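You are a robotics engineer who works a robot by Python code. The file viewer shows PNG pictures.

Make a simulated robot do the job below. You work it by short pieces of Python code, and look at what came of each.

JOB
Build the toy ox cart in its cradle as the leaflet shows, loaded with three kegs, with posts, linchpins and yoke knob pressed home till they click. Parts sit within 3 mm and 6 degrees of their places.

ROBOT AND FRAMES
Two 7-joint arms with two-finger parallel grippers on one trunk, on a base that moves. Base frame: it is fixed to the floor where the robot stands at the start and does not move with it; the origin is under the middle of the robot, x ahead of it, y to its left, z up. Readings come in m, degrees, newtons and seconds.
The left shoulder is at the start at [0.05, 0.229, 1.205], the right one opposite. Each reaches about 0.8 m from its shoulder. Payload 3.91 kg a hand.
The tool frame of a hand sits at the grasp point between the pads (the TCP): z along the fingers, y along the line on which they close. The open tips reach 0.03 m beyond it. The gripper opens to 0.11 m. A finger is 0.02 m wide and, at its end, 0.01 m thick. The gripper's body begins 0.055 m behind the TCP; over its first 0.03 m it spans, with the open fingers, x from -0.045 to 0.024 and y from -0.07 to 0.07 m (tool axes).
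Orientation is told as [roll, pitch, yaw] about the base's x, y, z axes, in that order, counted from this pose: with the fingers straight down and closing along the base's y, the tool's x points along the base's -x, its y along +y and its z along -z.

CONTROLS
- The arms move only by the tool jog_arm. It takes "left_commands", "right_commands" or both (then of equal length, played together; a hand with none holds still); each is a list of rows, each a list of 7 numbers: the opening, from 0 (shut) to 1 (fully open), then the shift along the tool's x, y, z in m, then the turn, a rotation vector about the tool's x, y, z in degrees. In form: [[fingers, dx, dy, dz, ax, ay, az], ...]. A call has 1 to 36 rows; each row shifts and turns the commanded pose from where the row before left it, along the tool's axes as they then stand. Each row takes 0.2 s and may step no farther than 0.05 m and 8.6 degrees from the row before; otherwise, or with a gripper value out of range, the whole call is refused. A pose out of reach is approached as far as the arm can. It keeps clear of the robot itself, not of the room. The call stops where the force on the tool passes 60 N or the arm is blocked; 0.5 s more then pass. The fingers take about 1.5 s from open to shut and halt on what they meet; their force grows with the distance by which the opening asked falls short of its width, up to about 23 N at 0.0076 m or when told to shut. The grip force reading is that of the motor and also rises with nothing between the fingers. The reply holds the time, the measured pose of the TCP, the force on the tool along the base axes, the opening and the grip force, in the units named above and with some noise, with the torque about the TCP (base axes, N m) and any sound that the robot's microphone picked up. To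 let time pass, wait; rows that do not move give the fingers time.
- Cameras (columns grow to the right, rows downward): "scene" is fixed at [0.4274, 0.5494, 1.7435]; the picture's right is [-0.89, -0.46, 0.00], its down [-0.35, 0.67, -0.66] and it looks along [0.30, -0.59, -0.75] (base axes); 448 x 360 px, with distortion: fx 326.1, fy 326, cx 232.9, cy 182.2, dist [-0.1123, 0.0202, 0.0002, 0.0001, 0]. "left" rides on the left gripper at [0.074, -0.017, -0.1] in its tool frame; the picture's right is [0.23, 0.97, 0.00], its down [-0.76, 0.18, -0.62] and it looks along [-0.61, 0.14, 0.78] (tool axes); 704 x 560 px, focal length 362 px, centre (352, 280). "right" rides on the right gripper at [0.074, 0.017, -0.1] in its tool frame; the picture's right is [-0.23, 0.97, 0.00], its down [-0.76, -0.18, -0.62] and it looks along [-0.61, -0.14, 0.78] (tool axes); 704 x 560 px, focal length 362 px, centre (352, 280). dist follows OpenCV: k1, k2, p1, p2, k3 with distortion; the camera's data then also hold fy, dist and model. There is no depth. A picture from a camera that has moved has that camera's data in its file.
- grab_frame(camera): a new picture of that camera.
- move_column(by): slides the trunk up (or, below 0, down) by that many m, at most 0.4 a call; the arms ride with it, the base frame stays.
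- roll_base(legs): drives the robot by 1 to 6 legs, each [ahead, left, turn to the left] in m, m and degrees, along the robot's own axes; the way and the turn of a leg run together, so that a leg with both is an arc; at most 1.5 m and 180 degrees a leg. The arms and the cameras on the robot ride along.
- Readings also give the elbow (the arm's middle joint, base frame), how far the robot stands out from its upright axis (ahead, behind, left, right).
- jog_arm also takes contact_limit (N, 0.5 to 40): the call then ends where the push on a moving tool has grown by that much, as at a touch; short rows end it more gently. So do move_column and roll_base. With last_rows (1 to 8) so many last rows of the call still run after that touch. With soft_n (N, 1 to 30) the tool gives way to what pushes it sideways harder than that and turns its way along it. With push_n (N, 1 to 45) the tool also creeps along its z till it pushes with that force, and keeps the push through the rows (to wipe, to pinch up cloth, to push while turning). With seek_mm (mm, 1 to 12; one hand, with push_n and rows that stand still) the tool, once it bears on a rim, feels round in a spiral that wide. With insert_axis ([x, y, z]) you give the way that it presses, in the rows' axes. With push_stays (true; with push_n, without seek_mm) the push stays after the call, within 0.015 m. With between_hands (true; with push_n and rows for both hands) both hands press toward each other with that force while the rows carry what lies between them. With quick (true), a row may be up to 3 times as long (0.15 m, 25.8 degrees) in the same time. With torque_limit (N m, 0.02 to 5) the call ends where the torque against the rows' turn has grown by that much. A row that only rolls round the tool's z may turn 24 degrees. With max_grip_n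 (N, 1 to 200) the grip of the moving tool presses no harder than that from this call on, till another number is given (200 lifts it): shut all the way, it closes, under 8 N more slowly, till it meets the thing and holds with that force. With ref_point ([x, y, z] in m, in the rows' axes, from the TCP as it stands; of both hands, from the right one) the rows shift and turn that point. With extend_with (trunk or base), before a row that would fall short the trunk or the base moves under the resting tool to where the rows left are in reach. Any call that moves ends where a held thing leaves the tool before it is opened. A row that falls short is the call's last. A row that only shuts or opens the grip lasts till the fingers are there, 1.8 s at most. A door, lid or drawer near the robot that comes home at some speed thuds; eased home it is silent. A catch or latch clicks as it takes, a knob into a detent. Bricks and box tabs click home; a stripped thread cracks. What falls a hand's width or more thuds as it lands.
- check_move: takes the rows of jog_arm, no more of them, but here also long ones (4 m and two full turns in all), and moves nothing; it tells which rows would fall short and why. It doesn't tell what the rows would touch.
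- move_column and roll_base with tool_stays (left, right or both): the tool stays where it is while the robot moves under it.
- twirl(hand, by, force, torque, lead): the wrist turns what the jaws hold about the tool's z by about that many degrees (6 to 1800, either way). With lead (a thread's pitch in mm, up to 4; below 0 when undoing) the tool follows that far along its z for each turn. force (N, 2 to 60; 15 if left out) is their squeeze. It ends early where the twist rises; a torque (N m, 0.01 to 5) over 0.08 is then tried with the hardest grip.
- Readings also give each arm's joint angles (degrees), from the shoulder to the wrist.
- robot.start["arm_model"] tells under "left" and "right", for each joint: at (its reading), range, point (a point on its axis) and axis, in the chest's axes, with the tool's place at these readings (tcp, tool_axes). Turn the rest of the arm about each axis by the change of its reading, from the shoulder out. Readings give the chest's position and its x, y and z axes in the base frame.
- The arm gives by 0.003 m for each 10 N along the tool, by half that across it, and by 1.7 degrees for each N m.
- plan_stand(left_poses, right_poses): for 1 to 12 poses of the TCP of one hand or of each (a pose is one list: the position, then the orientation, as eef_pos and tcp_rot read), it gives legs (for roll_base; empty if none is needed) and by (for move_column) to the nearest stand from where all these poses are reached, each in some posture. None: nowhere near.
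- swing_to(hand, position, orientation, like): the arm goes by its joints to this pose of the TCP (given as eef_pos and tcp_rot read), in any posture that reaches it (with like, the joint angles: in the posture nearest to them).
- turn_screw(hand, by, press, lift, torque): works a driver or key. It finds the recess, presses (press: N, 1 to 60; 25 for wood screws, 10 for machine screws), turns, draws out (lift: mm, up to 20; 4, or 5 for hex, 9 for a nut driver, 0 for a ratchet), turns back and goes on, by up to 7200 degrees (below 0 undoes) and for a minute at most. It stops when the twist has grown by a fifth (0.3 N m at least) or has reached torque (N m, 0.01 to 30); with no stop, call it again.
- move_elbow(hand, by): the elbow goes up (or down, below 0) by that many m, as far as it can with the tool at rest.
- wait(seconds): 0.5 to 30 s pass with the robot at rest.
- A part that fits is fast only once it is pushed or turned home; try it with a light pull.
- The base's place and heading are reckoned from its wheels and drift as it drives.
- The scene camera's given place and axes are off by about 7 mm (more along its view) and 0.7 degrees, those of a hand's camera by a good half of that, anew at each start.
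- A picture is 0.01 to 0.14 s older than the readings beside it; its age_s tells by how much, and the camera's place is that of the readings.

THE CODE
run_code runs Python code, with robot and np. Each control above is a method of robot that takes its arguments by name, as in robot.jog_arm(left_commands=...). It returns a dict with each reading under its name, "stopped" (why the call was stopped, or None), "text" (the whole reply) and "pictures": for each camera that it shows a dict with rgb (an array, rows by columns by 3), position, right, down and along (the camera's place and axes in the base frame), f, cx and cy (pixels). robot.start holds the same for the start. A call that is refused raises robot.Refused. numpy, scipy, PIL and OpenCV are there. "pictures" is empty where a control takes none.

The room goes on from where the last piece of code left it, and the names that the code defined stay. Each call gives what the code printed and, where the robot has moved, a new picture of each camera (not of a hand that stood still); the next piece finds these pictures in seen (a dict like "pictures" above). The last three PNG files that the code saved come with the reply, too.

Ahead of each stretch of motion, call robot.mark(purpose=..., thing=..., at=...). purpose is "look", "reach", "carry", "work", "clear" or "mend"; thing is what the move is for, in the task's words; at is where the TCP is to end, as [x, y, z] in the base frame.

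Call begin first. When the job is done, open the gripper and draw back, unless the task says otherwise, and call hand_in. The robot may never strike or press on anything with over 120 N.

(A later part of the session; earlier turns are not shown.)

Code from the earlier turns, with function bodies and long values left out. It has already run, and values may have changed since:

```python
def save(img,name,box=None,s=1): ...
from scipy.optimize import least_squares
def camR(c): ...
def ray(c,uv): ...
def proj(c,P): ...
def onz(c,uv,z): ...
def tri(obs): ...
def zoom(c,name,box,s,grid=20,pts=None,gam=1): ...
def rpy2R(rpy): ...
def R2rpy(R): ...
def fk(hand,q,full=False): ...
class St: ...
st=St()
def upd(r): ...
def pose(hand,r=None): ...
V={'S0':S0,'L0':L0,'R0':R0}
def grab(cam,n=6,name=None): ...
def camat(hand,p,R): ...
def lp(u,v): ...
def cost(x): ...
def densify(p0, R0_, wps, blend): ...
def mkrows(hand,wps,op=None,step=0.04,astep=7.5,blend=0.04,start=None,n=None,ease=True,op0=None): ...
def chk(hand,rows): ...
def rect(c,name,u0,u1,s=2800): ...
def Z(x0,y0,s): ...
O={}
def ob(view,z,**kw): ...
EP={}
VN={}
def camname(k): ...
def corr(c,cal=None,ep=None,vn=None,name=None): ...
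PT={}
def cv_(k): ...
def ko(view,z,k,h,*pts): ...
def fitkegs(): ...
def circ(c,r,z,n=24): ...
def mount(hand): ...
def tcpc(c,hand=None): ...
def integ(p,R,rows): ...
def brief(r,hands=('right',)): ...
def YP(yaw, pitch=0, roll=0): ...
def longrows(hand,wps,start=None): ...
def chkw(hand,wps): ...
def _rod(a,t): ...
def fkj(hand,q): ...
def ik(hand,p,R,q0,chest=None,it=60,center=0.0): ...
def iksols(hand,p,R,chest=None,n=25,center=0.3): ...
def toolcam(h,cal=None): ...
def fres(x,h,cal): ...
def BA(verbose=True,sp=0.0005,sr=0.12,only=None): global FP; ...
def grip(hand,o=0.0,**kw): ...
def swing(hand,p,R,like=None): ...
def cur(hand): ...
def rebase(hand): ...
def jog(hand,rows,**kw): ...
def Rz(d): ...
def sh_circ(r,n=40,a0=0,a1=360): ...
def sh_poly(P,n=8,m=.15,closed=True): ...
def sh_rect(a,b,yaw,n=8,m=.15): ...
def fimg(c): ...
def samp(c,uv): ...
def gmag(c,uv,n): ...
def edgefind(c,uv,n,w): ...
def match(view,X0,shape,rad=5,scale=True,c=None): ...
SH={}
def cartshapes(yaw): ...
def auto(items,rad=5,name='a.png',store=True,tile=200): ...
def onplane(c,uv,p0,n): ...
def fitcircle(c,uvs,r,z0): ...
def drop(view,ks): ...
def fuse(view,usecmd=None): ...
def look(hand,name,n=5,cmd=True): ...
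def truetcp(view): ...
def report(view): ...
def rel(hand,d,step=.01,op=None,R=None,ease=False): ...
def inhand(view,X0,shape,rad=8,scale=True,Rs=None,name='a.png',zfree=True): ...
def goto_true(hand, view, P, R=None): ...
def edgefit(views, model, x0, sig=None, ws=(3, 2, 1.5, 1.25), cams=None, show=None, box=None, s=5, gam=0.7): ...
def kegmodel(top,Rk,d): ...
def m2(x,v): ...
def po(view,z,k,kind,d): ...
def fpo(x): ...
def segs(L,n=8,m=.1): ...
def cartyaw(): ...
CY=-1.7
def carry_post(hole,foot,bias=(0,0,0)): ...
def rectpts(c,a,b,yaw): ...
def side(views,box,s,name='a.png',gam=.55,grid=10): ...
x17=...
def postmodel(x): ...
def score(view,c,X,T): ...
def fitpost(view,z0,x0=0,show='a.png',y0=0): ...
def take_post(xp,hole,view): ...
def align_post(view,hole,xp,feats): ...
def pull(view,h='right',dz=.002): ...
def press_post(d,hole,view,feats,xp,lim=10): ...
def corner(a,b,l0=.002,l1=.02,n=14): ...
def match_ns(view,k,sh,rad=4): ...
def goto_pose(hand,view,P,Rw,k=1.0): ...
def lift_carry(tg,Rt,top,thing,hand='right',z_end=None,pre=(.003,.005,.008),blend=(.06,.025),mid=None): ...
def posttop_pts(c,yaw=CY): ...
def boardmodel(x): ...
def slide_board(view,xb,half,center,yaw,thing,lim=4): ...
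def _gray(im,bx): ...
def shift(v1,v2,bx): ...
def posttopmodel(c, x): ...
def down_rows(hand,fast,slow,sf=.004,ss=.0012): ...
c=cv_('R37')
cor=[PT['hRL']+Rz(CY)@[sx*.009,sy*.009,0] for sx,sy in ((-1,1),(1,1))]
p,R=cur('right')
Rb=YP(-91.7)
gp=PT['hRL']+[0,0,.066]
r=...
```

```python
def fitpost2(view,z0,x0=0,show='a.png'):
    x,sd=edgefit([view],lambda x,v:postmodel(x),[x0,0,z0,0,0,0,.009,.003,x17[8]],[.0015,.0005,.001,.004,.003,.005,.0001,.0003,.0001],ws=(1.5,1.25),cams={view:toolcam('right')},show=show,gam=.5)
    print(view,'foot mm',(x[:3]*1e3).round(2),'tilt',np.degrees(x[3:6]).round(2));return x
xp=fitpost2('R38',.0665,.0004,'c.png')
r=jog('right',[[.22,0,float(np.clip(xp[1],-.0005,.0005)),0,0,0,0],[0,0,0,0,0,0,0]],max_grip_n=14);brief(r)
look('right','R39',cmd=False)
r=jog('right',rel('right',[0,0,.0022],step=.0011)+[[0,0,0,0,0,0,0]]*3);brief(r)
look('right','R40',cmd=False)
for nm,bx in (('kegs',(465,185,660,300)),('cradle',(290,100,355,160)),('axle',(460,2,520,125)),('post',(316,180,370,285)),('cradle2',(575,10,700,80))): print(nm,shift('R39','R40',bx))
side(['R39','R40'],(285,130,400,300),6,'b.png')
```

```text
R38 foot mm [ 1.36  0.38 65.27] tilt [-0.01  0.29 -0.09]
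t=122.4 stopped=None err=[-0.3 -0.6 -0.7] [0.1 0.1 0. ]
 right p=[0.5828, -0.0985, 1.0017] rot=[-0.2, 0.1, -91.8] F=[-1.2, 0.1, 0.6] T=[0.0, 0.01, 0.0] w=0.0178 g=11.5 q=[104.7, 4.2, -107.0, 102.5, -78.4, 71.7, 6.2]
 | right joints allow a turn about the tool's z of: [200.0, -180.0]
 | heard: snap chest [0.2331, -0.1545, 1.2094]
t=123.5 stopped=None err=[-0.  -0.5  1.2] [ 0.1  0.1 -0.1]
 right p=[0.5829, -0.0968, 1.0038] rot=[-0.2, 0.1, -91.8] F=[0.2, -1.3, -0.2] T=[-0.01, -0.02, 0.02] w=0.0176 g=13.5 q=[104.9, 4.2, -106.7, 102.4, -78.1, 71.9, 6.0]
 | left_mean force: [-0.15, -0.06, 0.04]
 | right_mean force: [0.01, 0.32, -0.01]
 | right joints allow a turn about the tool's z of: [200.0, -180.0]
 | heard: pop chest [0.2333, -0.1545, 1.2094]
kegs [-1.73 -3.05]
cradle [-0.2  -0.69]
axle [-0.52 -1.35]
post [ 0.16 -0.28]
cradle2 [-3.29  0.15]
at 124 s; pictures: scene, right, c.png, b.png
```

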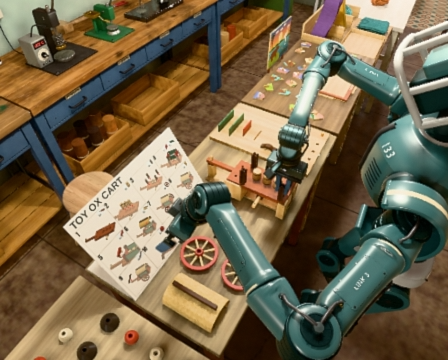

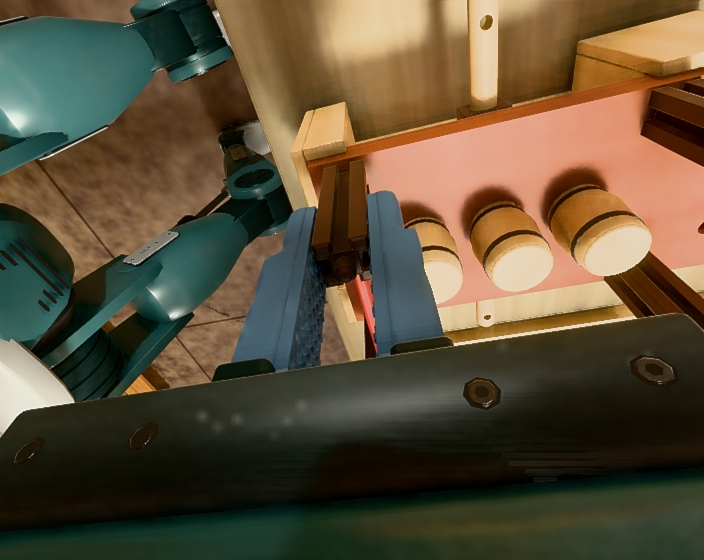

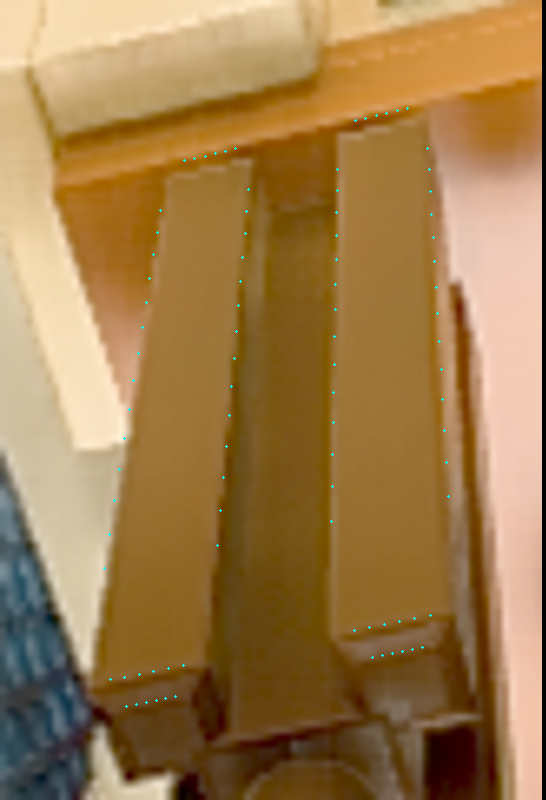

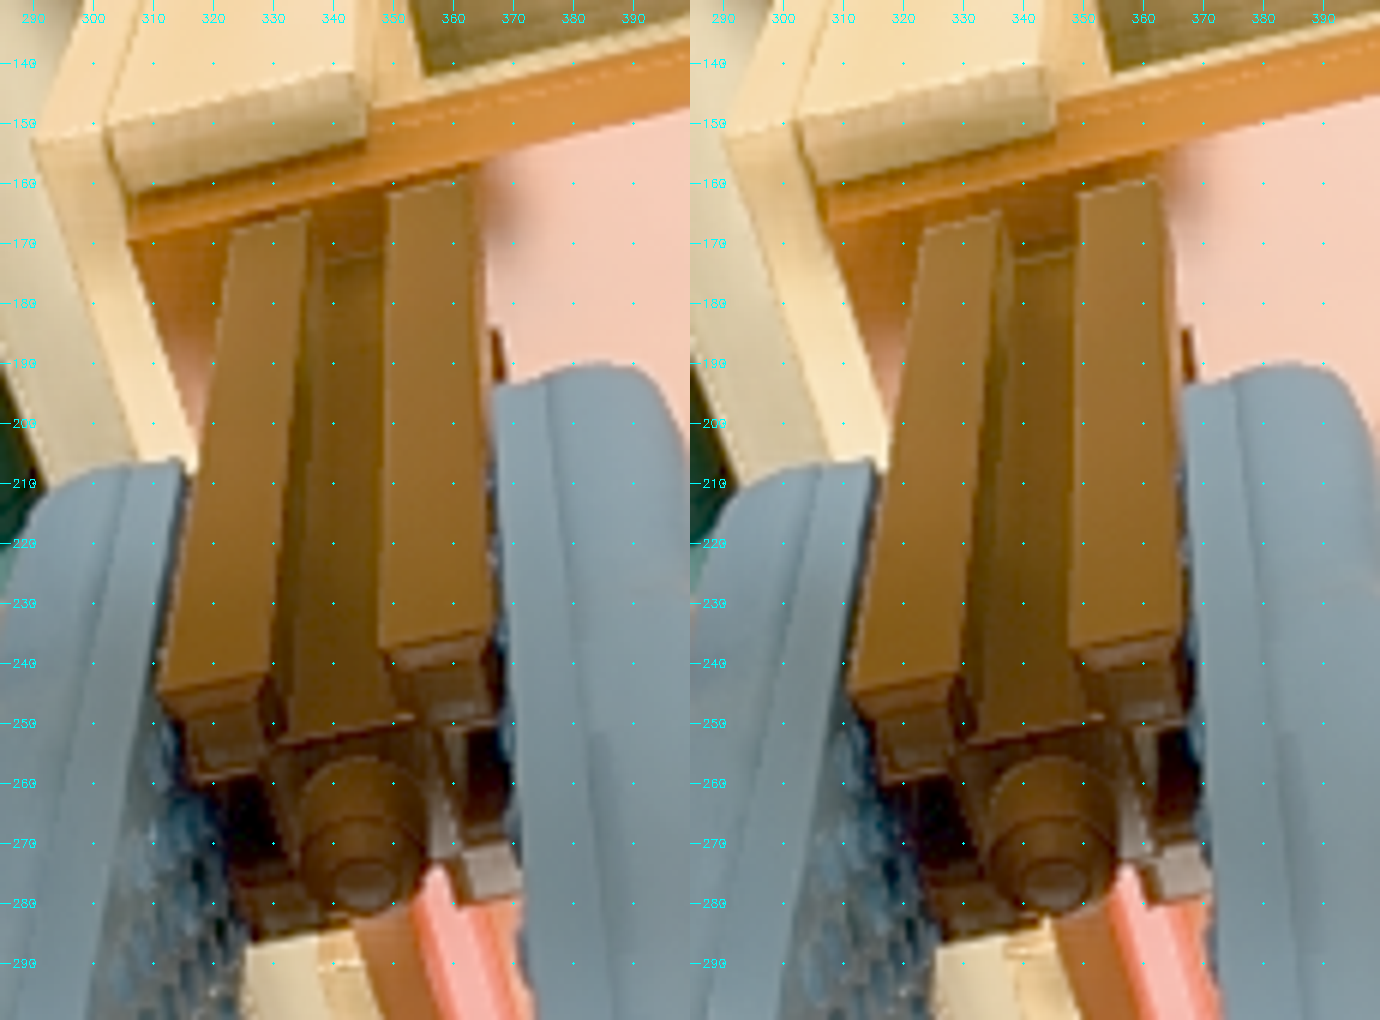

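```python
pc,Rn=cur('right')
robot.mark(purpose='mend',thing='post',at=list(pc-[0,0,.002]))
r=jog('right',rel('right',[0,0,.006],step=.003),max_grip_n=200);brief(r)
r=jog('right',down_rows('right',.005,.007,sf=.0025,ss=.0012),contact_limit=12);brief(r)
r=upd(robot.wait(seconds=.5));print(r['right_mean force'],r['right_eef_pos'])
look('right','R41',cmd=False)
for nm,bx in (('kegs',(465,185,660,300)),('cradle',(290,100,355,160)),('post',(316,180,370,285))): print(nm,shift('R39','R41',bx))
```

```text
t=124.4 stopped=None err=[ 0.9 -0.5  0.1] [ 0.2 -0.  -0.1]
 right p=[0.5834, -0.0981, 1.0104] rot=[-0.1, 0.1, -91.8] F=[0.3, -0.2, -0.4] T=[-0.01, -0.03, 0.03] w=0.0175 g=22.7 q=[105.4, 4.4, -106.2, 102.4, -77.6, 72.4, 5.9]
 | right joints allow a turn about the tool's z of: [200.0, -180.0] chest [0.2333, -0.1545, 1.2094]
t=126.2 stopped=None err=[ 1.3 -0.1  4.5] [ 0.1 -0.1 -0. ]
 right p=[0.5836, -0.0978, 1.0023] rot=[-0.1, 0.1, -91.8] F=[-0.4, -1.9, 10.3] T=[-0.12, 0.01, 0.04] w=0.0175 g=22.5 q=[104.6, 4.1, -106.9, 102.3, -78.5, 71.8, 6.1]
 | right joints allow a turn about the tool's z of: [190.0, -180.0]
 | heard: snap chest [0.2327, -0.1547, 1.2096]
[-0.48, -1.42, 9.88] [0.5837, -0.0977, 1.0023]
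kegs [ 0.13 -0.09]
cradle [-0.91  0.55]
post [-0.02 -0.02]
at 127 s; pictures: scene
```

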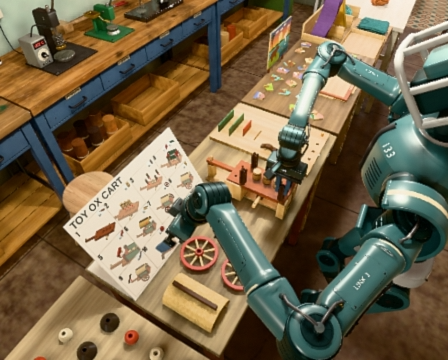

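```python
def light_pull(h,fz,target=1.5):
    o=st.open[h];dz=(fz+target)/2.2*1e-3
    r=jog(h,rel(h,[0,0,dz],step=.0018)+[[o,0,0,0,0,0,0]]*3);print('pull',r[h+'_mean force'],r[h+'_eef_pos'],[l for l in r['text'].split('\n') if 'heard' in l]);return r
r=light_pull('right',9.9)
look('right','R42',cmd=False)
for nm,bx in (('kegs',(465,185,660,300)),('cradle',(290,100,355,160)),('post',(316,180,370,285))): print(nm,shift('R41','R42',bx))
```

```text
pull [0.22, 0.04, -2.25] [0.5838, -0.0978, 1.0027] []
kegs [-0.11  0.15]
cradle [ 0.11 -0.09]
post [-0.01  0.03]
at 128 s; pictures: scene
```

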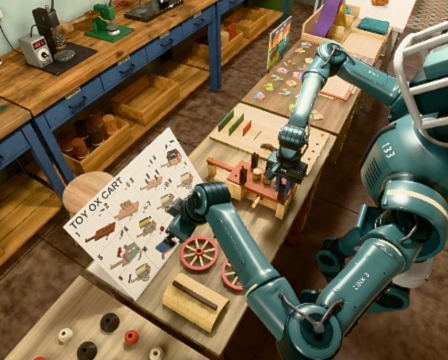

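```python
st.cmd['right']=(np.mean([st.cmd['right'][0],pose('right')[0]+[0,0,.001]],0),st.cmd['right'][1])
p,R=cur('right');robot.mark(purpose='clear',thing='post',at=[p[0],p[1],1.06])
r=grip('right',0.28);brief(r)
g2=(PT['r2tL']+PT['r2tR'])/2+[0,0,.0172];Rb=YP(-91.7)
robot.mark(purpose='reach',thing='end board',at=list(g2))
r=jog('right',mkrows('right',[([p[0],p[1],1.085],R),(g2+[0,0,.135],Rb),(g2,Rb)],blend=[.03,.06],op=lambda u:.28 if u<1.1 else .16));brief(r)
look('right','R43')
tc=toolcam('right')
def fitboard(view,x0,sig=None,show='a.png',search=True):
    tc=toolcam('right');x0=np.array(x0,float)
    if search:
        b=max(((score(view,tc,*boardmodel(x0+[a,b_,0,0,0,0,0,0])),a,b_) for a in np.arange(-.003,.0031,.0003) for b_ in np.arange(-.003,.0031,.0003)));x0[:2]+=b[1:]
    x,sd=edgefit([view],lambda x,v:boardmodel(x),x0,sig or [.001,.0005,.0005,.005,.005,.005,.0001,.0002],ws=(1.5,1.25),cams={view:tc},show=show)
    print(view,'end',(x[:3]*1e3).round(2),'yaw roll pitch',np.degrees(x[3:6]).round(2),(x[6:]*1e3).round(1));return x
xb=fitboard('R43',[.0353,0,.0172,0,0,0,.0355,.0025],[.001,.0005,.001,.005,.005,.003,.001,.0002])
```

```text
t=128.6 stopped=None err=[ 0.8 -0.4 -0.3] [ 0.3 -0.  -0.1]
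 right p=[0.5825, -0.0975, 1.0036] rot=[-0.2, 0.2, -91.8] F=[-0.9, -0.3, 0.1] T=[-0.05, -0.03, 0.03] w=0.0309 g=0.0 q=[104.7, 4.3, -106.7, 102.4, -78.4, 71.9, 6.1]
 | left_mean force: [0.08, -0.06, -0.05]
 | right_mean force: [-0.02, -0.29, -0.91]
 | right joints allow a turn about the tool's z of: [200.0, -180.0] chest [0.2333, -0.1545, 1.2094]
t=132.4 stopped=None err=[ 1.4  0.3 -1. ] [-0.1 -0.   0. ]
 right p=[0.8581, -0.4202, 0.9178] rot=[0.0, -0.2, -91.7] F=[-0.2, -0.7, -0.9] T=[0.01, -0.01, 0.01] w=0.0174 g=0.1 q=[85.8, 23.9, -106.7, 42.3, -78.9, 74.9, -70.7]
 | right joints allow a turn about the tool's z of: [240.0, -100.0] chest [0.2332, -0.1537, 1.2096]
R43 end [35.32 -0.51 17.21] yaw roll pitch [0.09 0.19 0.03] [35.7  2.5]
at 132 s; pictures: scene, right, a.png
```

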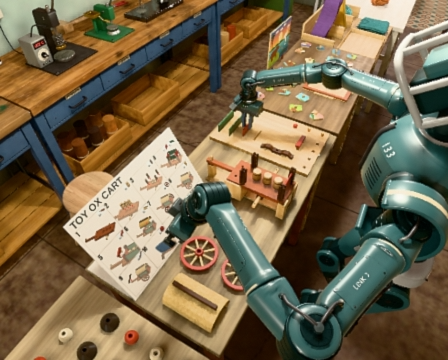

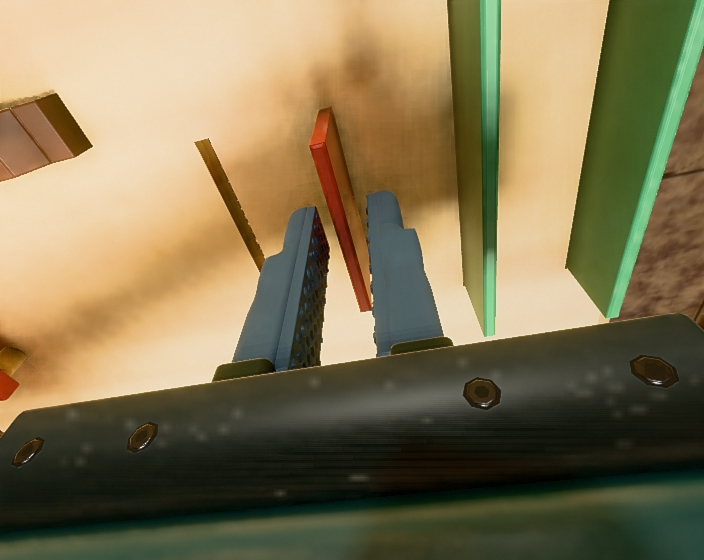

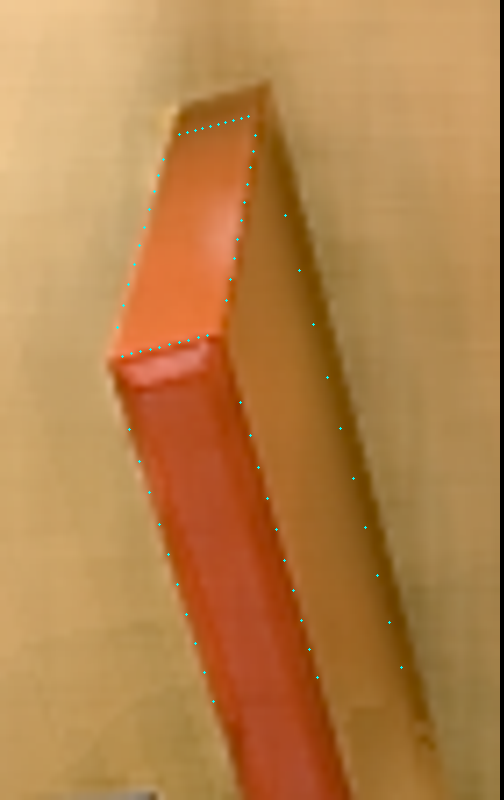

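```python
r=jog('right',[[.1,0,-.0005,0,0,0,0],[0,0,0,0,0,0,0]],max_grip_n=200);brief(r)
look('right','R44',cmd=False)
cFront=(PT['hFL']+PT['hFR'])/2
lift_carry(np.array([cFront[0],cFront[1],1.0695]),YP(-91.7),1.115,'end board',z_end=1.002,blend=(.06,.02))
look('right','R45')
xb=fitboard('R45',[.0353,0,.0172,0,0,0,.048,.0025],[.001,.0005,.0005,.004,.005,.015,.0001,.0002],show='c.png')
print(shift('R44','R45',(309,134,326,150)))
```

```text
t=133.3 stopped=None err=[ 1.1  0.5 -0. ] [-0.1  0.1  0.1]
 right p=[0.8568, -0.4212, 0.9186] rot=[0.0, -0.2, -91.6] F=[-0.4, -0.9, -0.9] T=[0.02, -0.03, -0.02] w=0.0041 g=23.4 q=[85.9, 24.0, -106.7, 42.4, -78.9, 75.0, -70.6]
 | right joints allow a turn about the tool's z of: [240.0, -100.0] chest [0.2331, -0.1537, 1.2096]
t=137.2 stopped=None err=[-1.   0.1 -0.8] [0. 0. 0.]
 right p=[0.7163, -0.1427, 1.0689] rot=[-0.1, -0.1, -91.7] F=[1.1, 0.0, 0.1] T=[-0.02, 0.01, -0.02] w=0.0041 g=22.3 q=[106.0, 8.7, -103.6, 78.6, -72.3, 82.8, -21.2]
 | right joints allow a turn about the tool's z of: [210.0, -150.0] chest [0.2328, -0.1543, 1.2104]
R45 end [35.16 -0.03 17.13] yaw roll pitch [0.03 0.06 0.98] [48.   2.5]
[ 0.76 -0.05]
at 137 s; pictures: scene, right, c.png
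```

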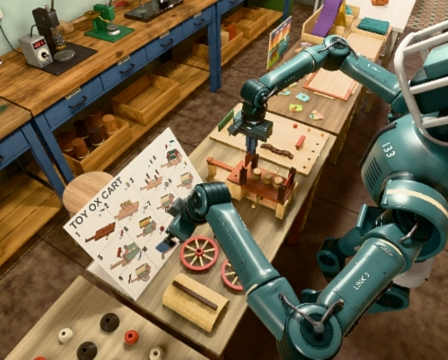

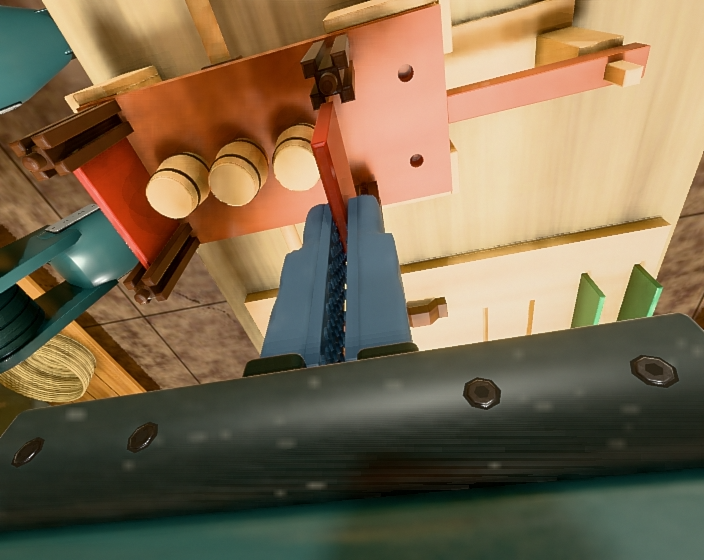

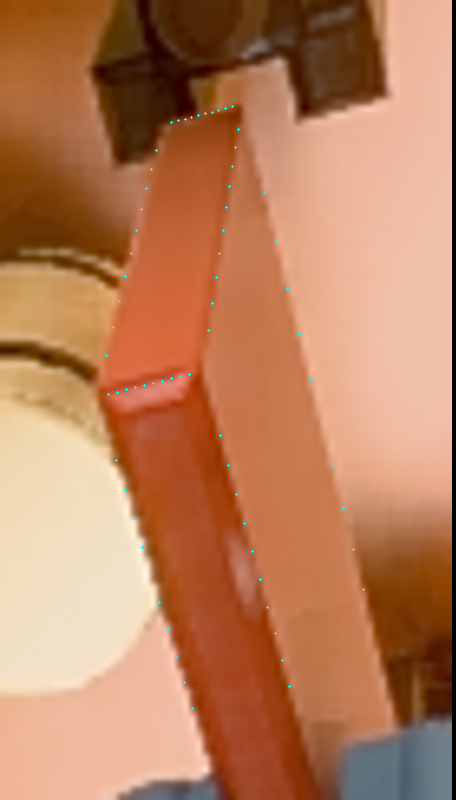

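```python
auto([('R45','sL sR')],rad=6,name='b.png');BA(False);report('R45')
def ptop_tool(x):
    X=[];T=[]
    for sx in (-1,1):
        for sy in (-1,1):
            a,b=sh_rect(.0058,.0058,0,5,.2);X.append(a+[sx*.0061,sy*.0061,.001]);T.append(b)
    a,b=sh_rect(.01,.01,0,6,.28);X.append(a);T.append(b)
    a,b=sh_circ(.0018,12);X.append(a+[0,0,-.0066]);T.append(b)
    R=Rz(x[3]);return x[:3]+np.vstack(X)@R.T,np.vstack(T)@R.T
def gapcheck(view,hole,xe,zb=.0665,show='a.png',H=.0633):
    tc=toolcam('right');p,R=truetcp(view);x0=np.r_[R.T@(PT[hole]+[0,0,H]-p),0]
    b=max(((score(view,tc,*ptop_tool(x0+[a,b_,0,0])),a,b_) for a in np.arange(-.0012,.0013,.0002) for b_ in np.arange(-.0012,.0013,.0002)));x1=x0+[b[1],b[2],0,0]
    x,sd=edgefit([view],lambda x,v:ptop_tool(x),x1,[.001,.001,.0003,.5],ws=(1.25,1.0),cams={view:tc},show=show,gam=.45)
    print(view,'post top in tool',(x[:3]*1e3).round(2),'map said',(x0[:3]*1e3).round(2),'| core gap %.2f mm, side %.2f mm, height %.1f'%((x[0]-.005-xe[0])*1e3,(x[1]-xe[1])*1e3,(x[2]-zb)*1e3));return x
def bottom_edge(view,xe,zb=.0665):
    tc=toolcam('right');f=lambda x,v:segs([[(x[0],x[1]-.0025,zb),(x[0],x[1]+.0025,zb)],[(x[0],x[1]-.0025,zb-.012),(x[0],x[1]-.0025,zb)],[(x[0]-.012,x[1]+.0025,zb),(x[0],x[1]+.0025,zb)]],10,.12)
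    x,sd=edgefit([view],f,[xe,0],[.002,.001],ws=(2,1.5,1.),cams={view:tc});print(view,'bottom edge',(x*1e3).round(2));return x
e1=bottom_edge('R32',.0358);e2=bottom_edge('R45',.0358)
VN['R36']=np.zeros(6);auto([('R36','sR axR yh')],rad=6,name='c.png');BA(False)
for v in ('R32','R33','R34','R36'): gapcheck(v,'hRL',e1)
x=gapcheck('R45','hFL',e2)
```

```text
R45 true [ 0.7155 -0.1426  1.0693] [ -0.18  -0.15 -91.71] | cam [ 0.3  1.  -0.6] [ 0.17 -0.17  0.03] | read [ 0.8 -0.1 -0.4] [ 0.05 -0.08  0.01] | cmd [1.3 0.9 0.2] [ 0.14 -0.19  0.01]
R32 bottom edge [36.09 -0.16]
R45 bottom edge [35.65 -0.24]
R32 post top in tool [41.08  0.17 79.01] map said [40.96  0.53 79.03] | core gap -0.00 mm, side 0.33 mm, height 12.5
R33 post top in tool [41.6  -0.72 65.67] map said [41.64 -0.58 65.65] | core gap 0.52 mm, side -0.56 mm, height -0.8
R34 post top in tool [41.14 -0.38 65.85] map said [41.08 -0.38 65.93] | core gap 0.06 mm, side -0.22 mm, height -0.6
R36 post top in tool [41.74 -0.5  60.18] map said [41.79 -0.85 60.14] | core gap 0.65 mm, side -0.33 mm, height -6.3
R45 post top in tool [41.92  2.11 69.8 ] map said [42.05  1.59 69.76] | core gap 1.27 mm, side 2.35 mm, height 3.3
at 137 s; pictures: b.png, c.png, a.png
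```

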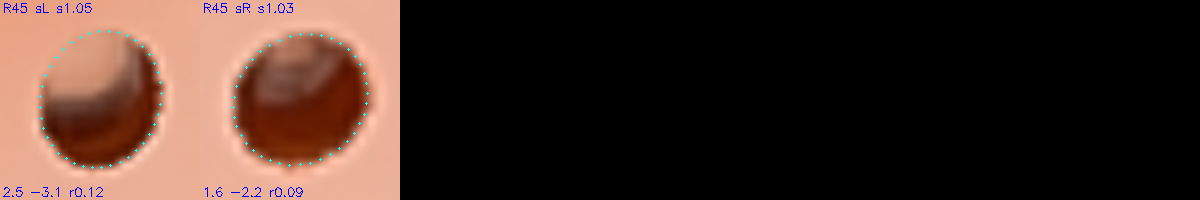

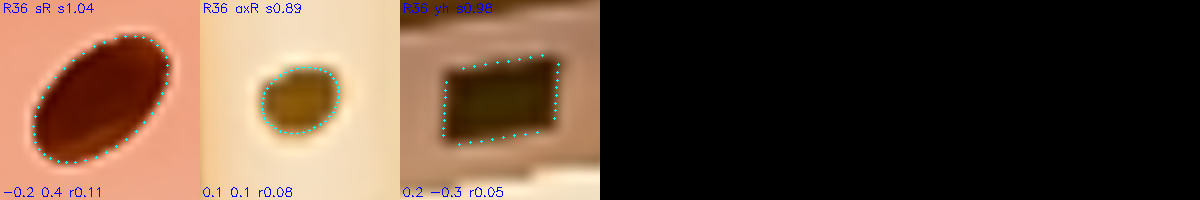

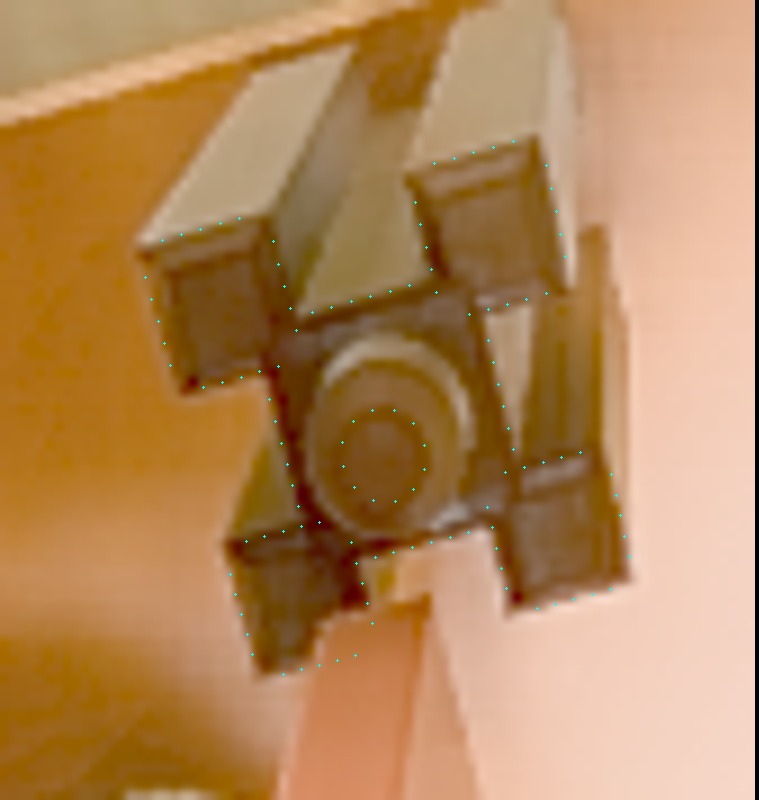

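```python
def nudge(hand,dt,**kw):
    r=jog(hand,[[st.open[hand],float(dt[0]),float(dt[1]),float(dt[2]),0,0,float(dt[3]) if len(dt)>3 else 0]],**kw);return r
r=nudge('right',[.00067,.00215,.0018]);brief(r)
look('right','R46');auto([('R46','sL sR')],rad=6,name='b.png');BA(False);report('R46')
x=gapcheck('R46','hFL',e2)
```

```text
t=137.7 stopped=None err=[-0.8 -0.   0.8] [-0.1  0.  -0. ]
 right p=[0.7183, -0.1403, 1.0676] rot=[-0.1, -0.1, -91.5] F=[-0.2, 0.4, -0.7] T=[0.0, -0.03, 0.0] w=0.0041 g=22.9 q=[105.8, 8.4, -103.6, 78.1, -72.3, 82.8, -21.5]
 | right joints allow a turn about the tool's z of: [210.0, -150.0] chest [0.233, -0.1541, 1.2103]
R46 true [ 0.7174 -0.1413  1.0682] [ -0.22  -0.21 -91.66] | cam [0.8 0.1 0.3] [ 0.07 -0.21 -0.06] | read [ 0.9  1.  -0.6] [ 0.11 -0.12  0.16] | cmd [ 1.6  0.2 -0.5] [ 0.2  -0.23 -0.04]
R46 post top in tool [40.67  0.52 68.76] map said [40.74 -0.01 68.73] | core gap 0.02 mm, side 0.76 mm, height 2.3
at 138 s; pictures: scene, b.png, a.png
```

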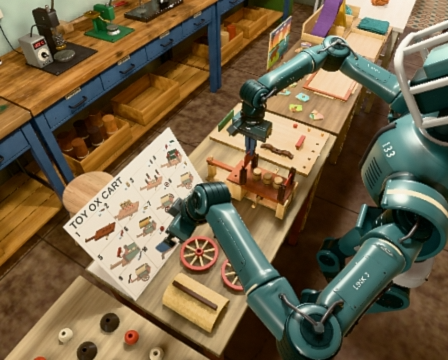

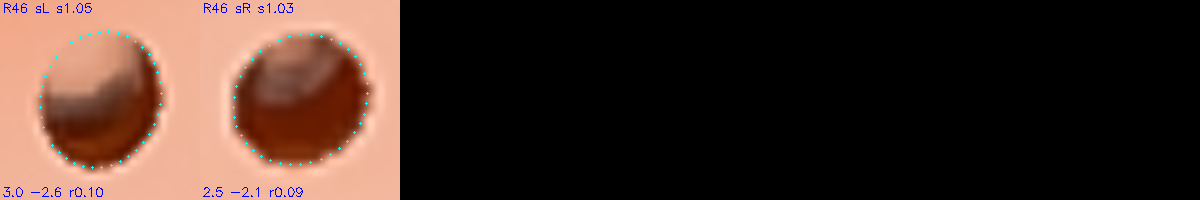

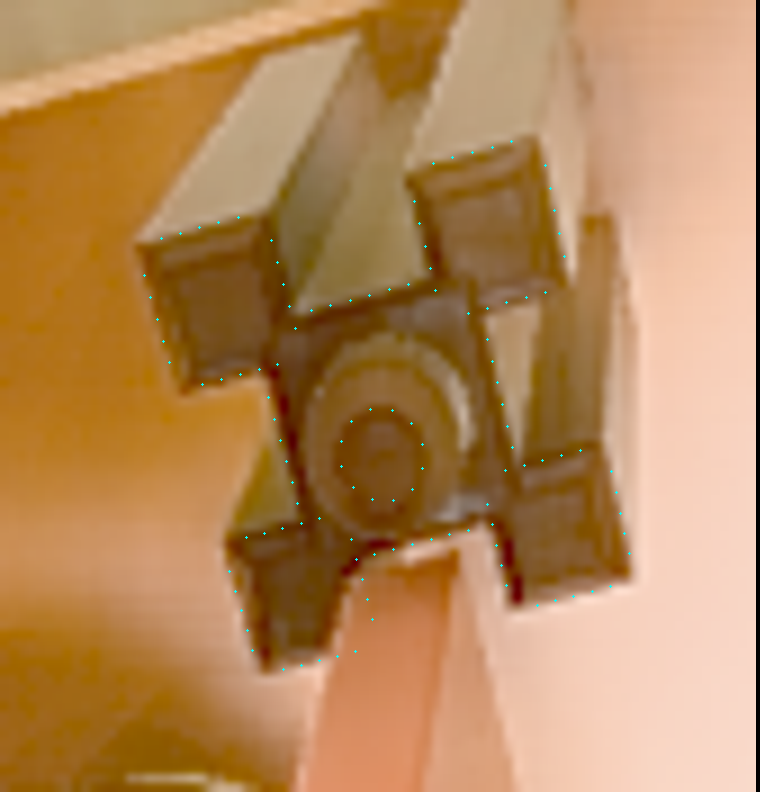

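```python
def locate(view,feats,rad=6,name='b.png'):
    auto([(view,feats)],rad=rad,name=name);ks=[k for k in O if view in O[k] and k in PT];c=V[view];P=np.array([PT[k] for k in ks]);U=np.array([O[k][view] for k in ks]);sg=np.array([.0008]*3+[np.radians(.12)]*3)
    f=lambda x:np.r_[(np.atleast_2d(proj(corr(c,ep=EP.get(c['ep']),vn=x),P))-U).ravel()/.3,x/sg]
    o=least_squares(f,np.zeros(6),x_scale=sg,loss='soft_l1',f_scale=2);VN[view]=o.x;report(view);print('   px residuals',dict(zip(ks,(o.fun[:-6].reshape(-1,2)*.3).round(1).tolist())))
r=nudge('right',[-.0005,.00055,.0012]);
look('right','R47');locate('R47','sL sR')
x=gapcheck('R47','hFL',e2)
```

```text
R47 true [ 0.7177 -0.142   1.0671] [ -0.08  -0.12 -91.59] | cam [ 1.3 -0.7  1.1] [-0.07 -0.1  -0.03] | read [ 0.8 -0.3 -0.1] [ 0.02 -0.08  0.09] | cmd [ 1.8  0.3 -0.6] [ 0.12 -0.09 -0.11]
   px residuals {'sR': [-0.1, -0.0], 'sL': [-0.0, 0.0]}
R47 post top in tool [41.03 -0.06 67.7 ] map said [41.25 -0.44 67.68] | core gap 0.39 mm, side 0.18 mm, height 1.2
at 138 s; pictures: scene, b.png, a.png
```

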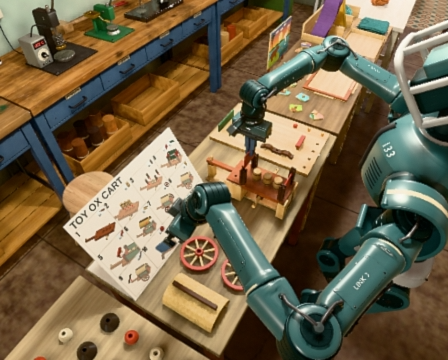

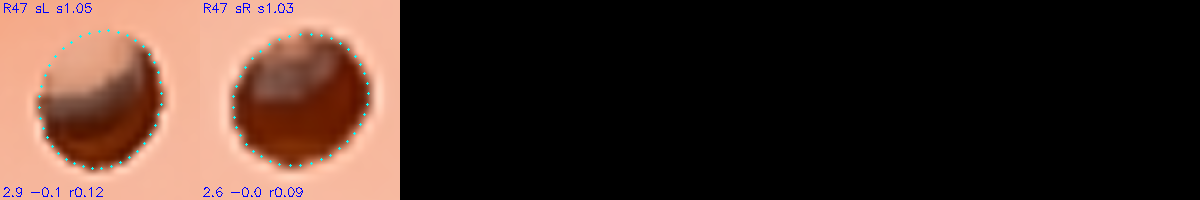

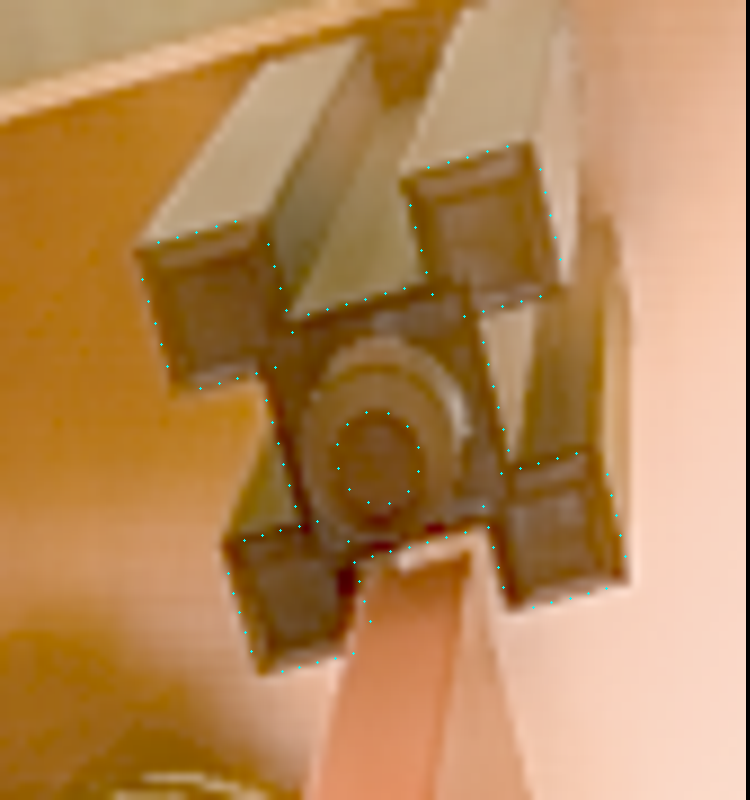

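```python
def feed(n=7,dx=0,dy=0,step=.0008):
    rows=[[0,dx,dy,step,0,0,0]]+[[0,0,0,step,0,0,0]]*(n-1)
    r=jog('right',rows,contact_limit=2.5);brief(r);return r
r=feed(7,-.0001)
if not r['stopped']:
    r=jog('right',down_rows('right',.055,.009),contact_limit=3,soft_n=1);brief(r)
look('right','R48',cmd=False)
```

```text
t=139.8 stopped=stopped in row 6 (right hand): the force on the tool changed by as much as was asked; the commanded pose now lies on the row's line, as far along as the tool got err=[-0.5 -0.9  3.4] [-0.1  0.1 -0. ]
 right p=[0.719, -0.1423, 1.0638] rot=[0.0, -0.1, -91.5] F=[0.2, -0.1, -0.3] T=[-0.01, -0.01, 0.01] w=0.0041 g=22.5 q=[105.4, 8.5, -103.8, 78.1, -72.6, 82.5, -21.6]
 | right joints allow a turn about the tool's z of: [210.0, -150.0]
 | stopped in row 6 (right hand): the force on the tool changed by as much as was asked; the commanded pose now lies on the row's line, as far along as the tool got chest [0.2329, -0.1542, 1.2103]
at 140 s; pictures: scene
```

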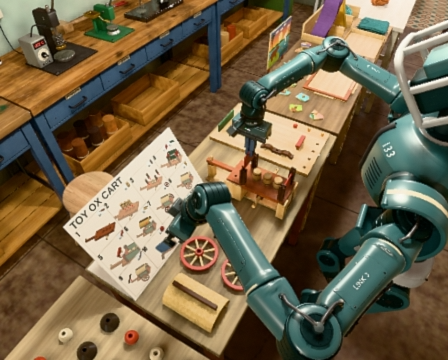

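```python
locate('R48','sL sR');x=gapcheck('R48','hFL',e2);e=bottom_edge('R48',e2[0])
xb=fitboard('R48',[.0353,0,.0172,0,0,0,.048,.0025],[.001,.0005,.0005,.004,.005,.015,.0001,.0002],show='c.png')
side(['R47','R48'],(295,75,385,205),7,'b.png',gam=.45)
```

```text
R48 true [ 0.718  -0.1421  1.064 ] [ -0.11  -0.06 -91.62] | cam [ 1.  -0.6  0.3] [-0.01 -0.03 -0.09] | read [ 1.  -0.2 -0.2] [-0.05 -0.11  0.12]
   px residuals {'sR': [-0.0, 0.0], 'sL': [-0.1, -0.0]}
R48 post top in tool [40.96 -0.43 64.65] map said [41.26 -0.79 64.66] | core gap 0.31 mm, side -0.19 mm, height -1.8
R48 bottom edge [35.58 -0.21]
R48 end [35.4  -0.03 17.17] yaw roll pitch [0.05 0.02 0.4 ] [48.   2.5]
at 140 s; pictures: a.png, c.png, b.png
```

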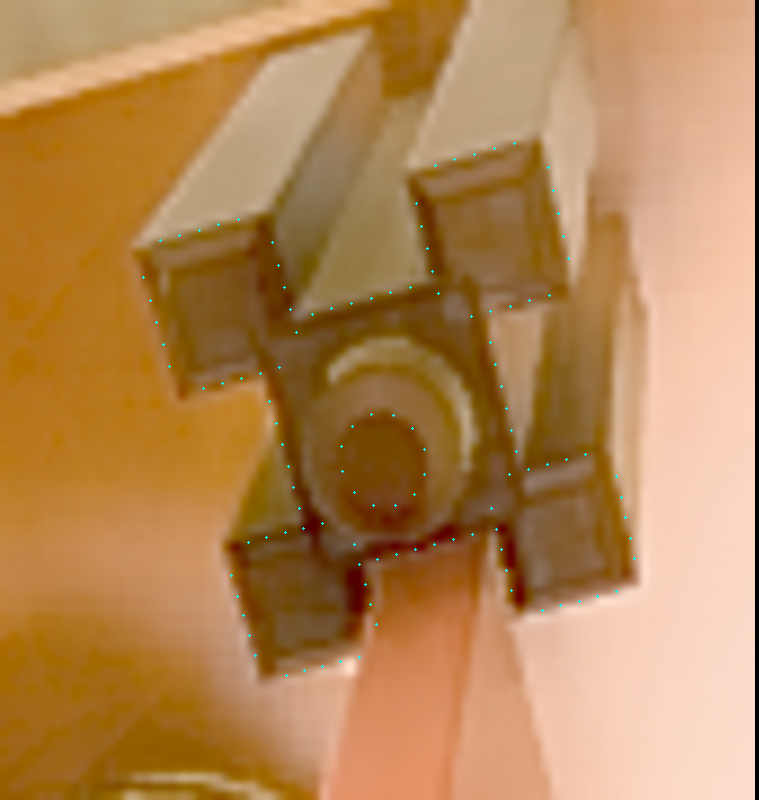

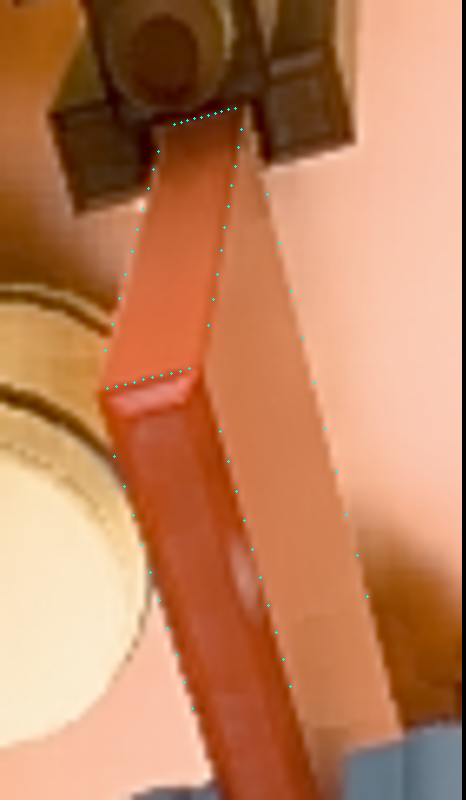

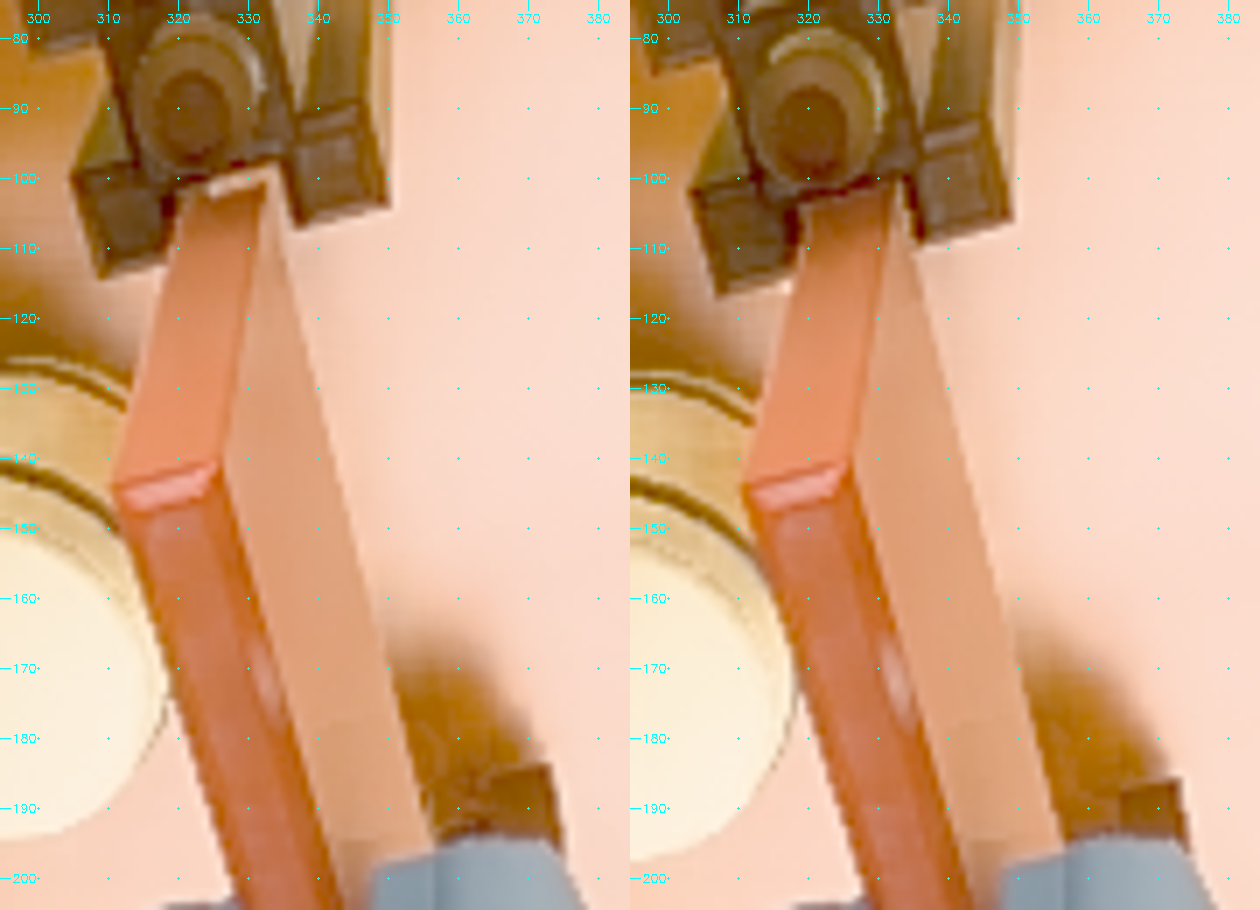

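```python
st.cmd['right']=truetcp('R48')
r=jog('right',[[0,-.00015,-.0004,0,0,0,0]]+[[0,0,0,.0007,0,0,0]]*7,contact_limit=2.5);brief(r)
look('right','R49',cmd=False);locate('R49','sL sR');x=gapcheck('R49','hFL',e2)
```

```text
t=141.7 stopped=None err=[ 1.7  0.8 -0.4] [ 0.  -0.2 -0.1]
 right p=[0.7185, -0.142, 1.0592] rot=[0.0, -0.1, -91.5] F=[-0.2, -0.2, -0.3] T=[-0.01, 0.01, 0.01] w=0.0041 g=23.0 q=[105.0, 8.5, -104.1, 78.2, -73.0, 82.0, -21.4]
 | right joints allow a turn about the tool's z of: [210.0, -150.0] chest [0.2329, -0.1542, 1.2103]
R49 true [ 0.7179 -0.1421  1.0593] [ -0.04  -0.1  -91.62] | cam [ 1.4  0.7 -0.6] [ 0.09 -0.09 -0.06] | read [ 0.6  0.1 -0.1] [-0.   -0.04  0.12]
   px residuals {'sR': [-0.0, 0.1], 'sL': [-0.0, -0.1]}
R49 post top in tool [41.06 -0.39 60.03] map said [41.34 -0.75 59.95] | core gap 0.41 mm, side -0.15 mm, height -6.5
at 142 s; pictures: scene, right, b.png, a.png
```

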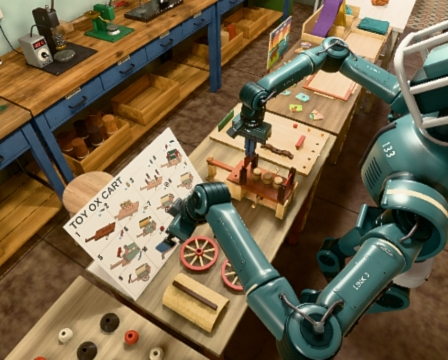

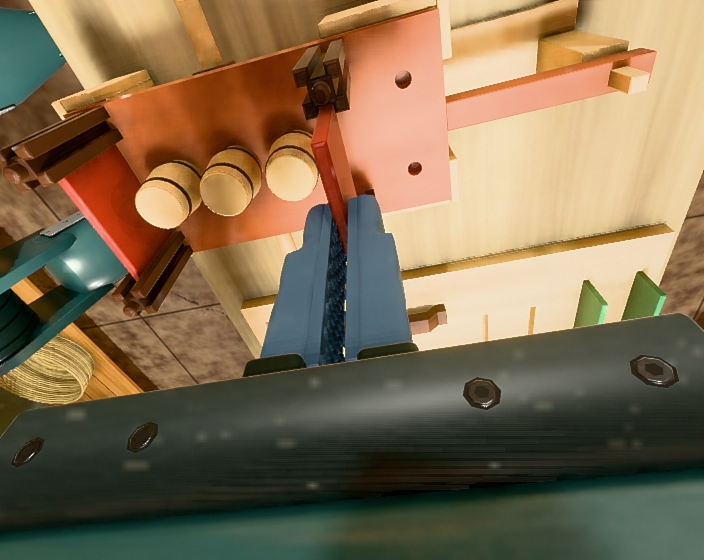

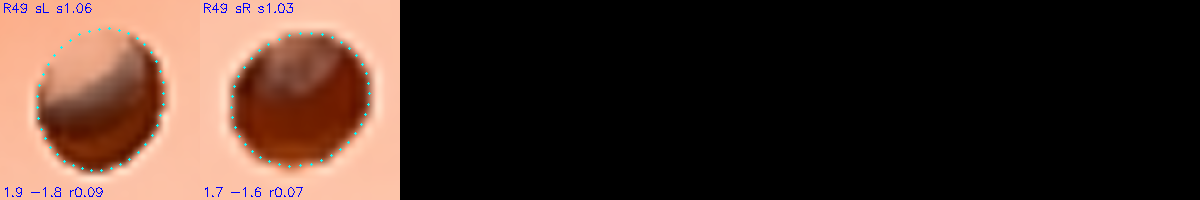

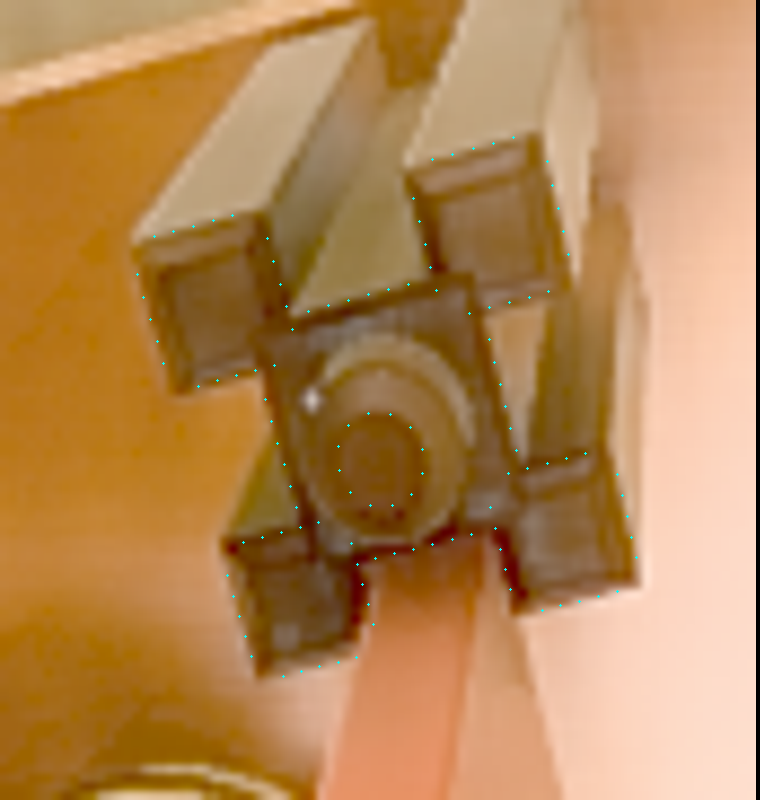

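```python
rows=down_rows('right',.052,.008)
for w in rows[:10]: w[2]-=.00004;w[1]-=.00001
r=jog('right',rows,contact_limit=3,soft_n=1);brief(r)
look('right','R50',cmd=False)
```

```text
t=146.3 stopped=stopped in row 20 (right hand): the force on the tool changed by as much as was asked; the commanded pose now lies on the row's line, as far along as the tool got err=[1.3 0.3 4.6] [-0.1 -0.   0. ]
 right p=[0.7188, -0.1417, 1.0021] rot=[0.0, -0.1, -91.5] F=[0.2, 1.0, -0.3] T=[0.01, 0.04, -0.04] w=0.0041 g=23.5 q=[99.6, 8.0, -107.1, 78.6, -77.3, 76.9, -20.5]
 | right joints allow a turn about the tool's z of: [210.0, -150.0]
 | heard: pop, pop
 | stopped in row 20 (right hand): the force on the tool changed by as much as was asked; the commanded pose now lies on the row's line, as far along as the tool got chest [0.2329, -0.1542, 1.2103]
at 146 s; pictures: scene, right
```

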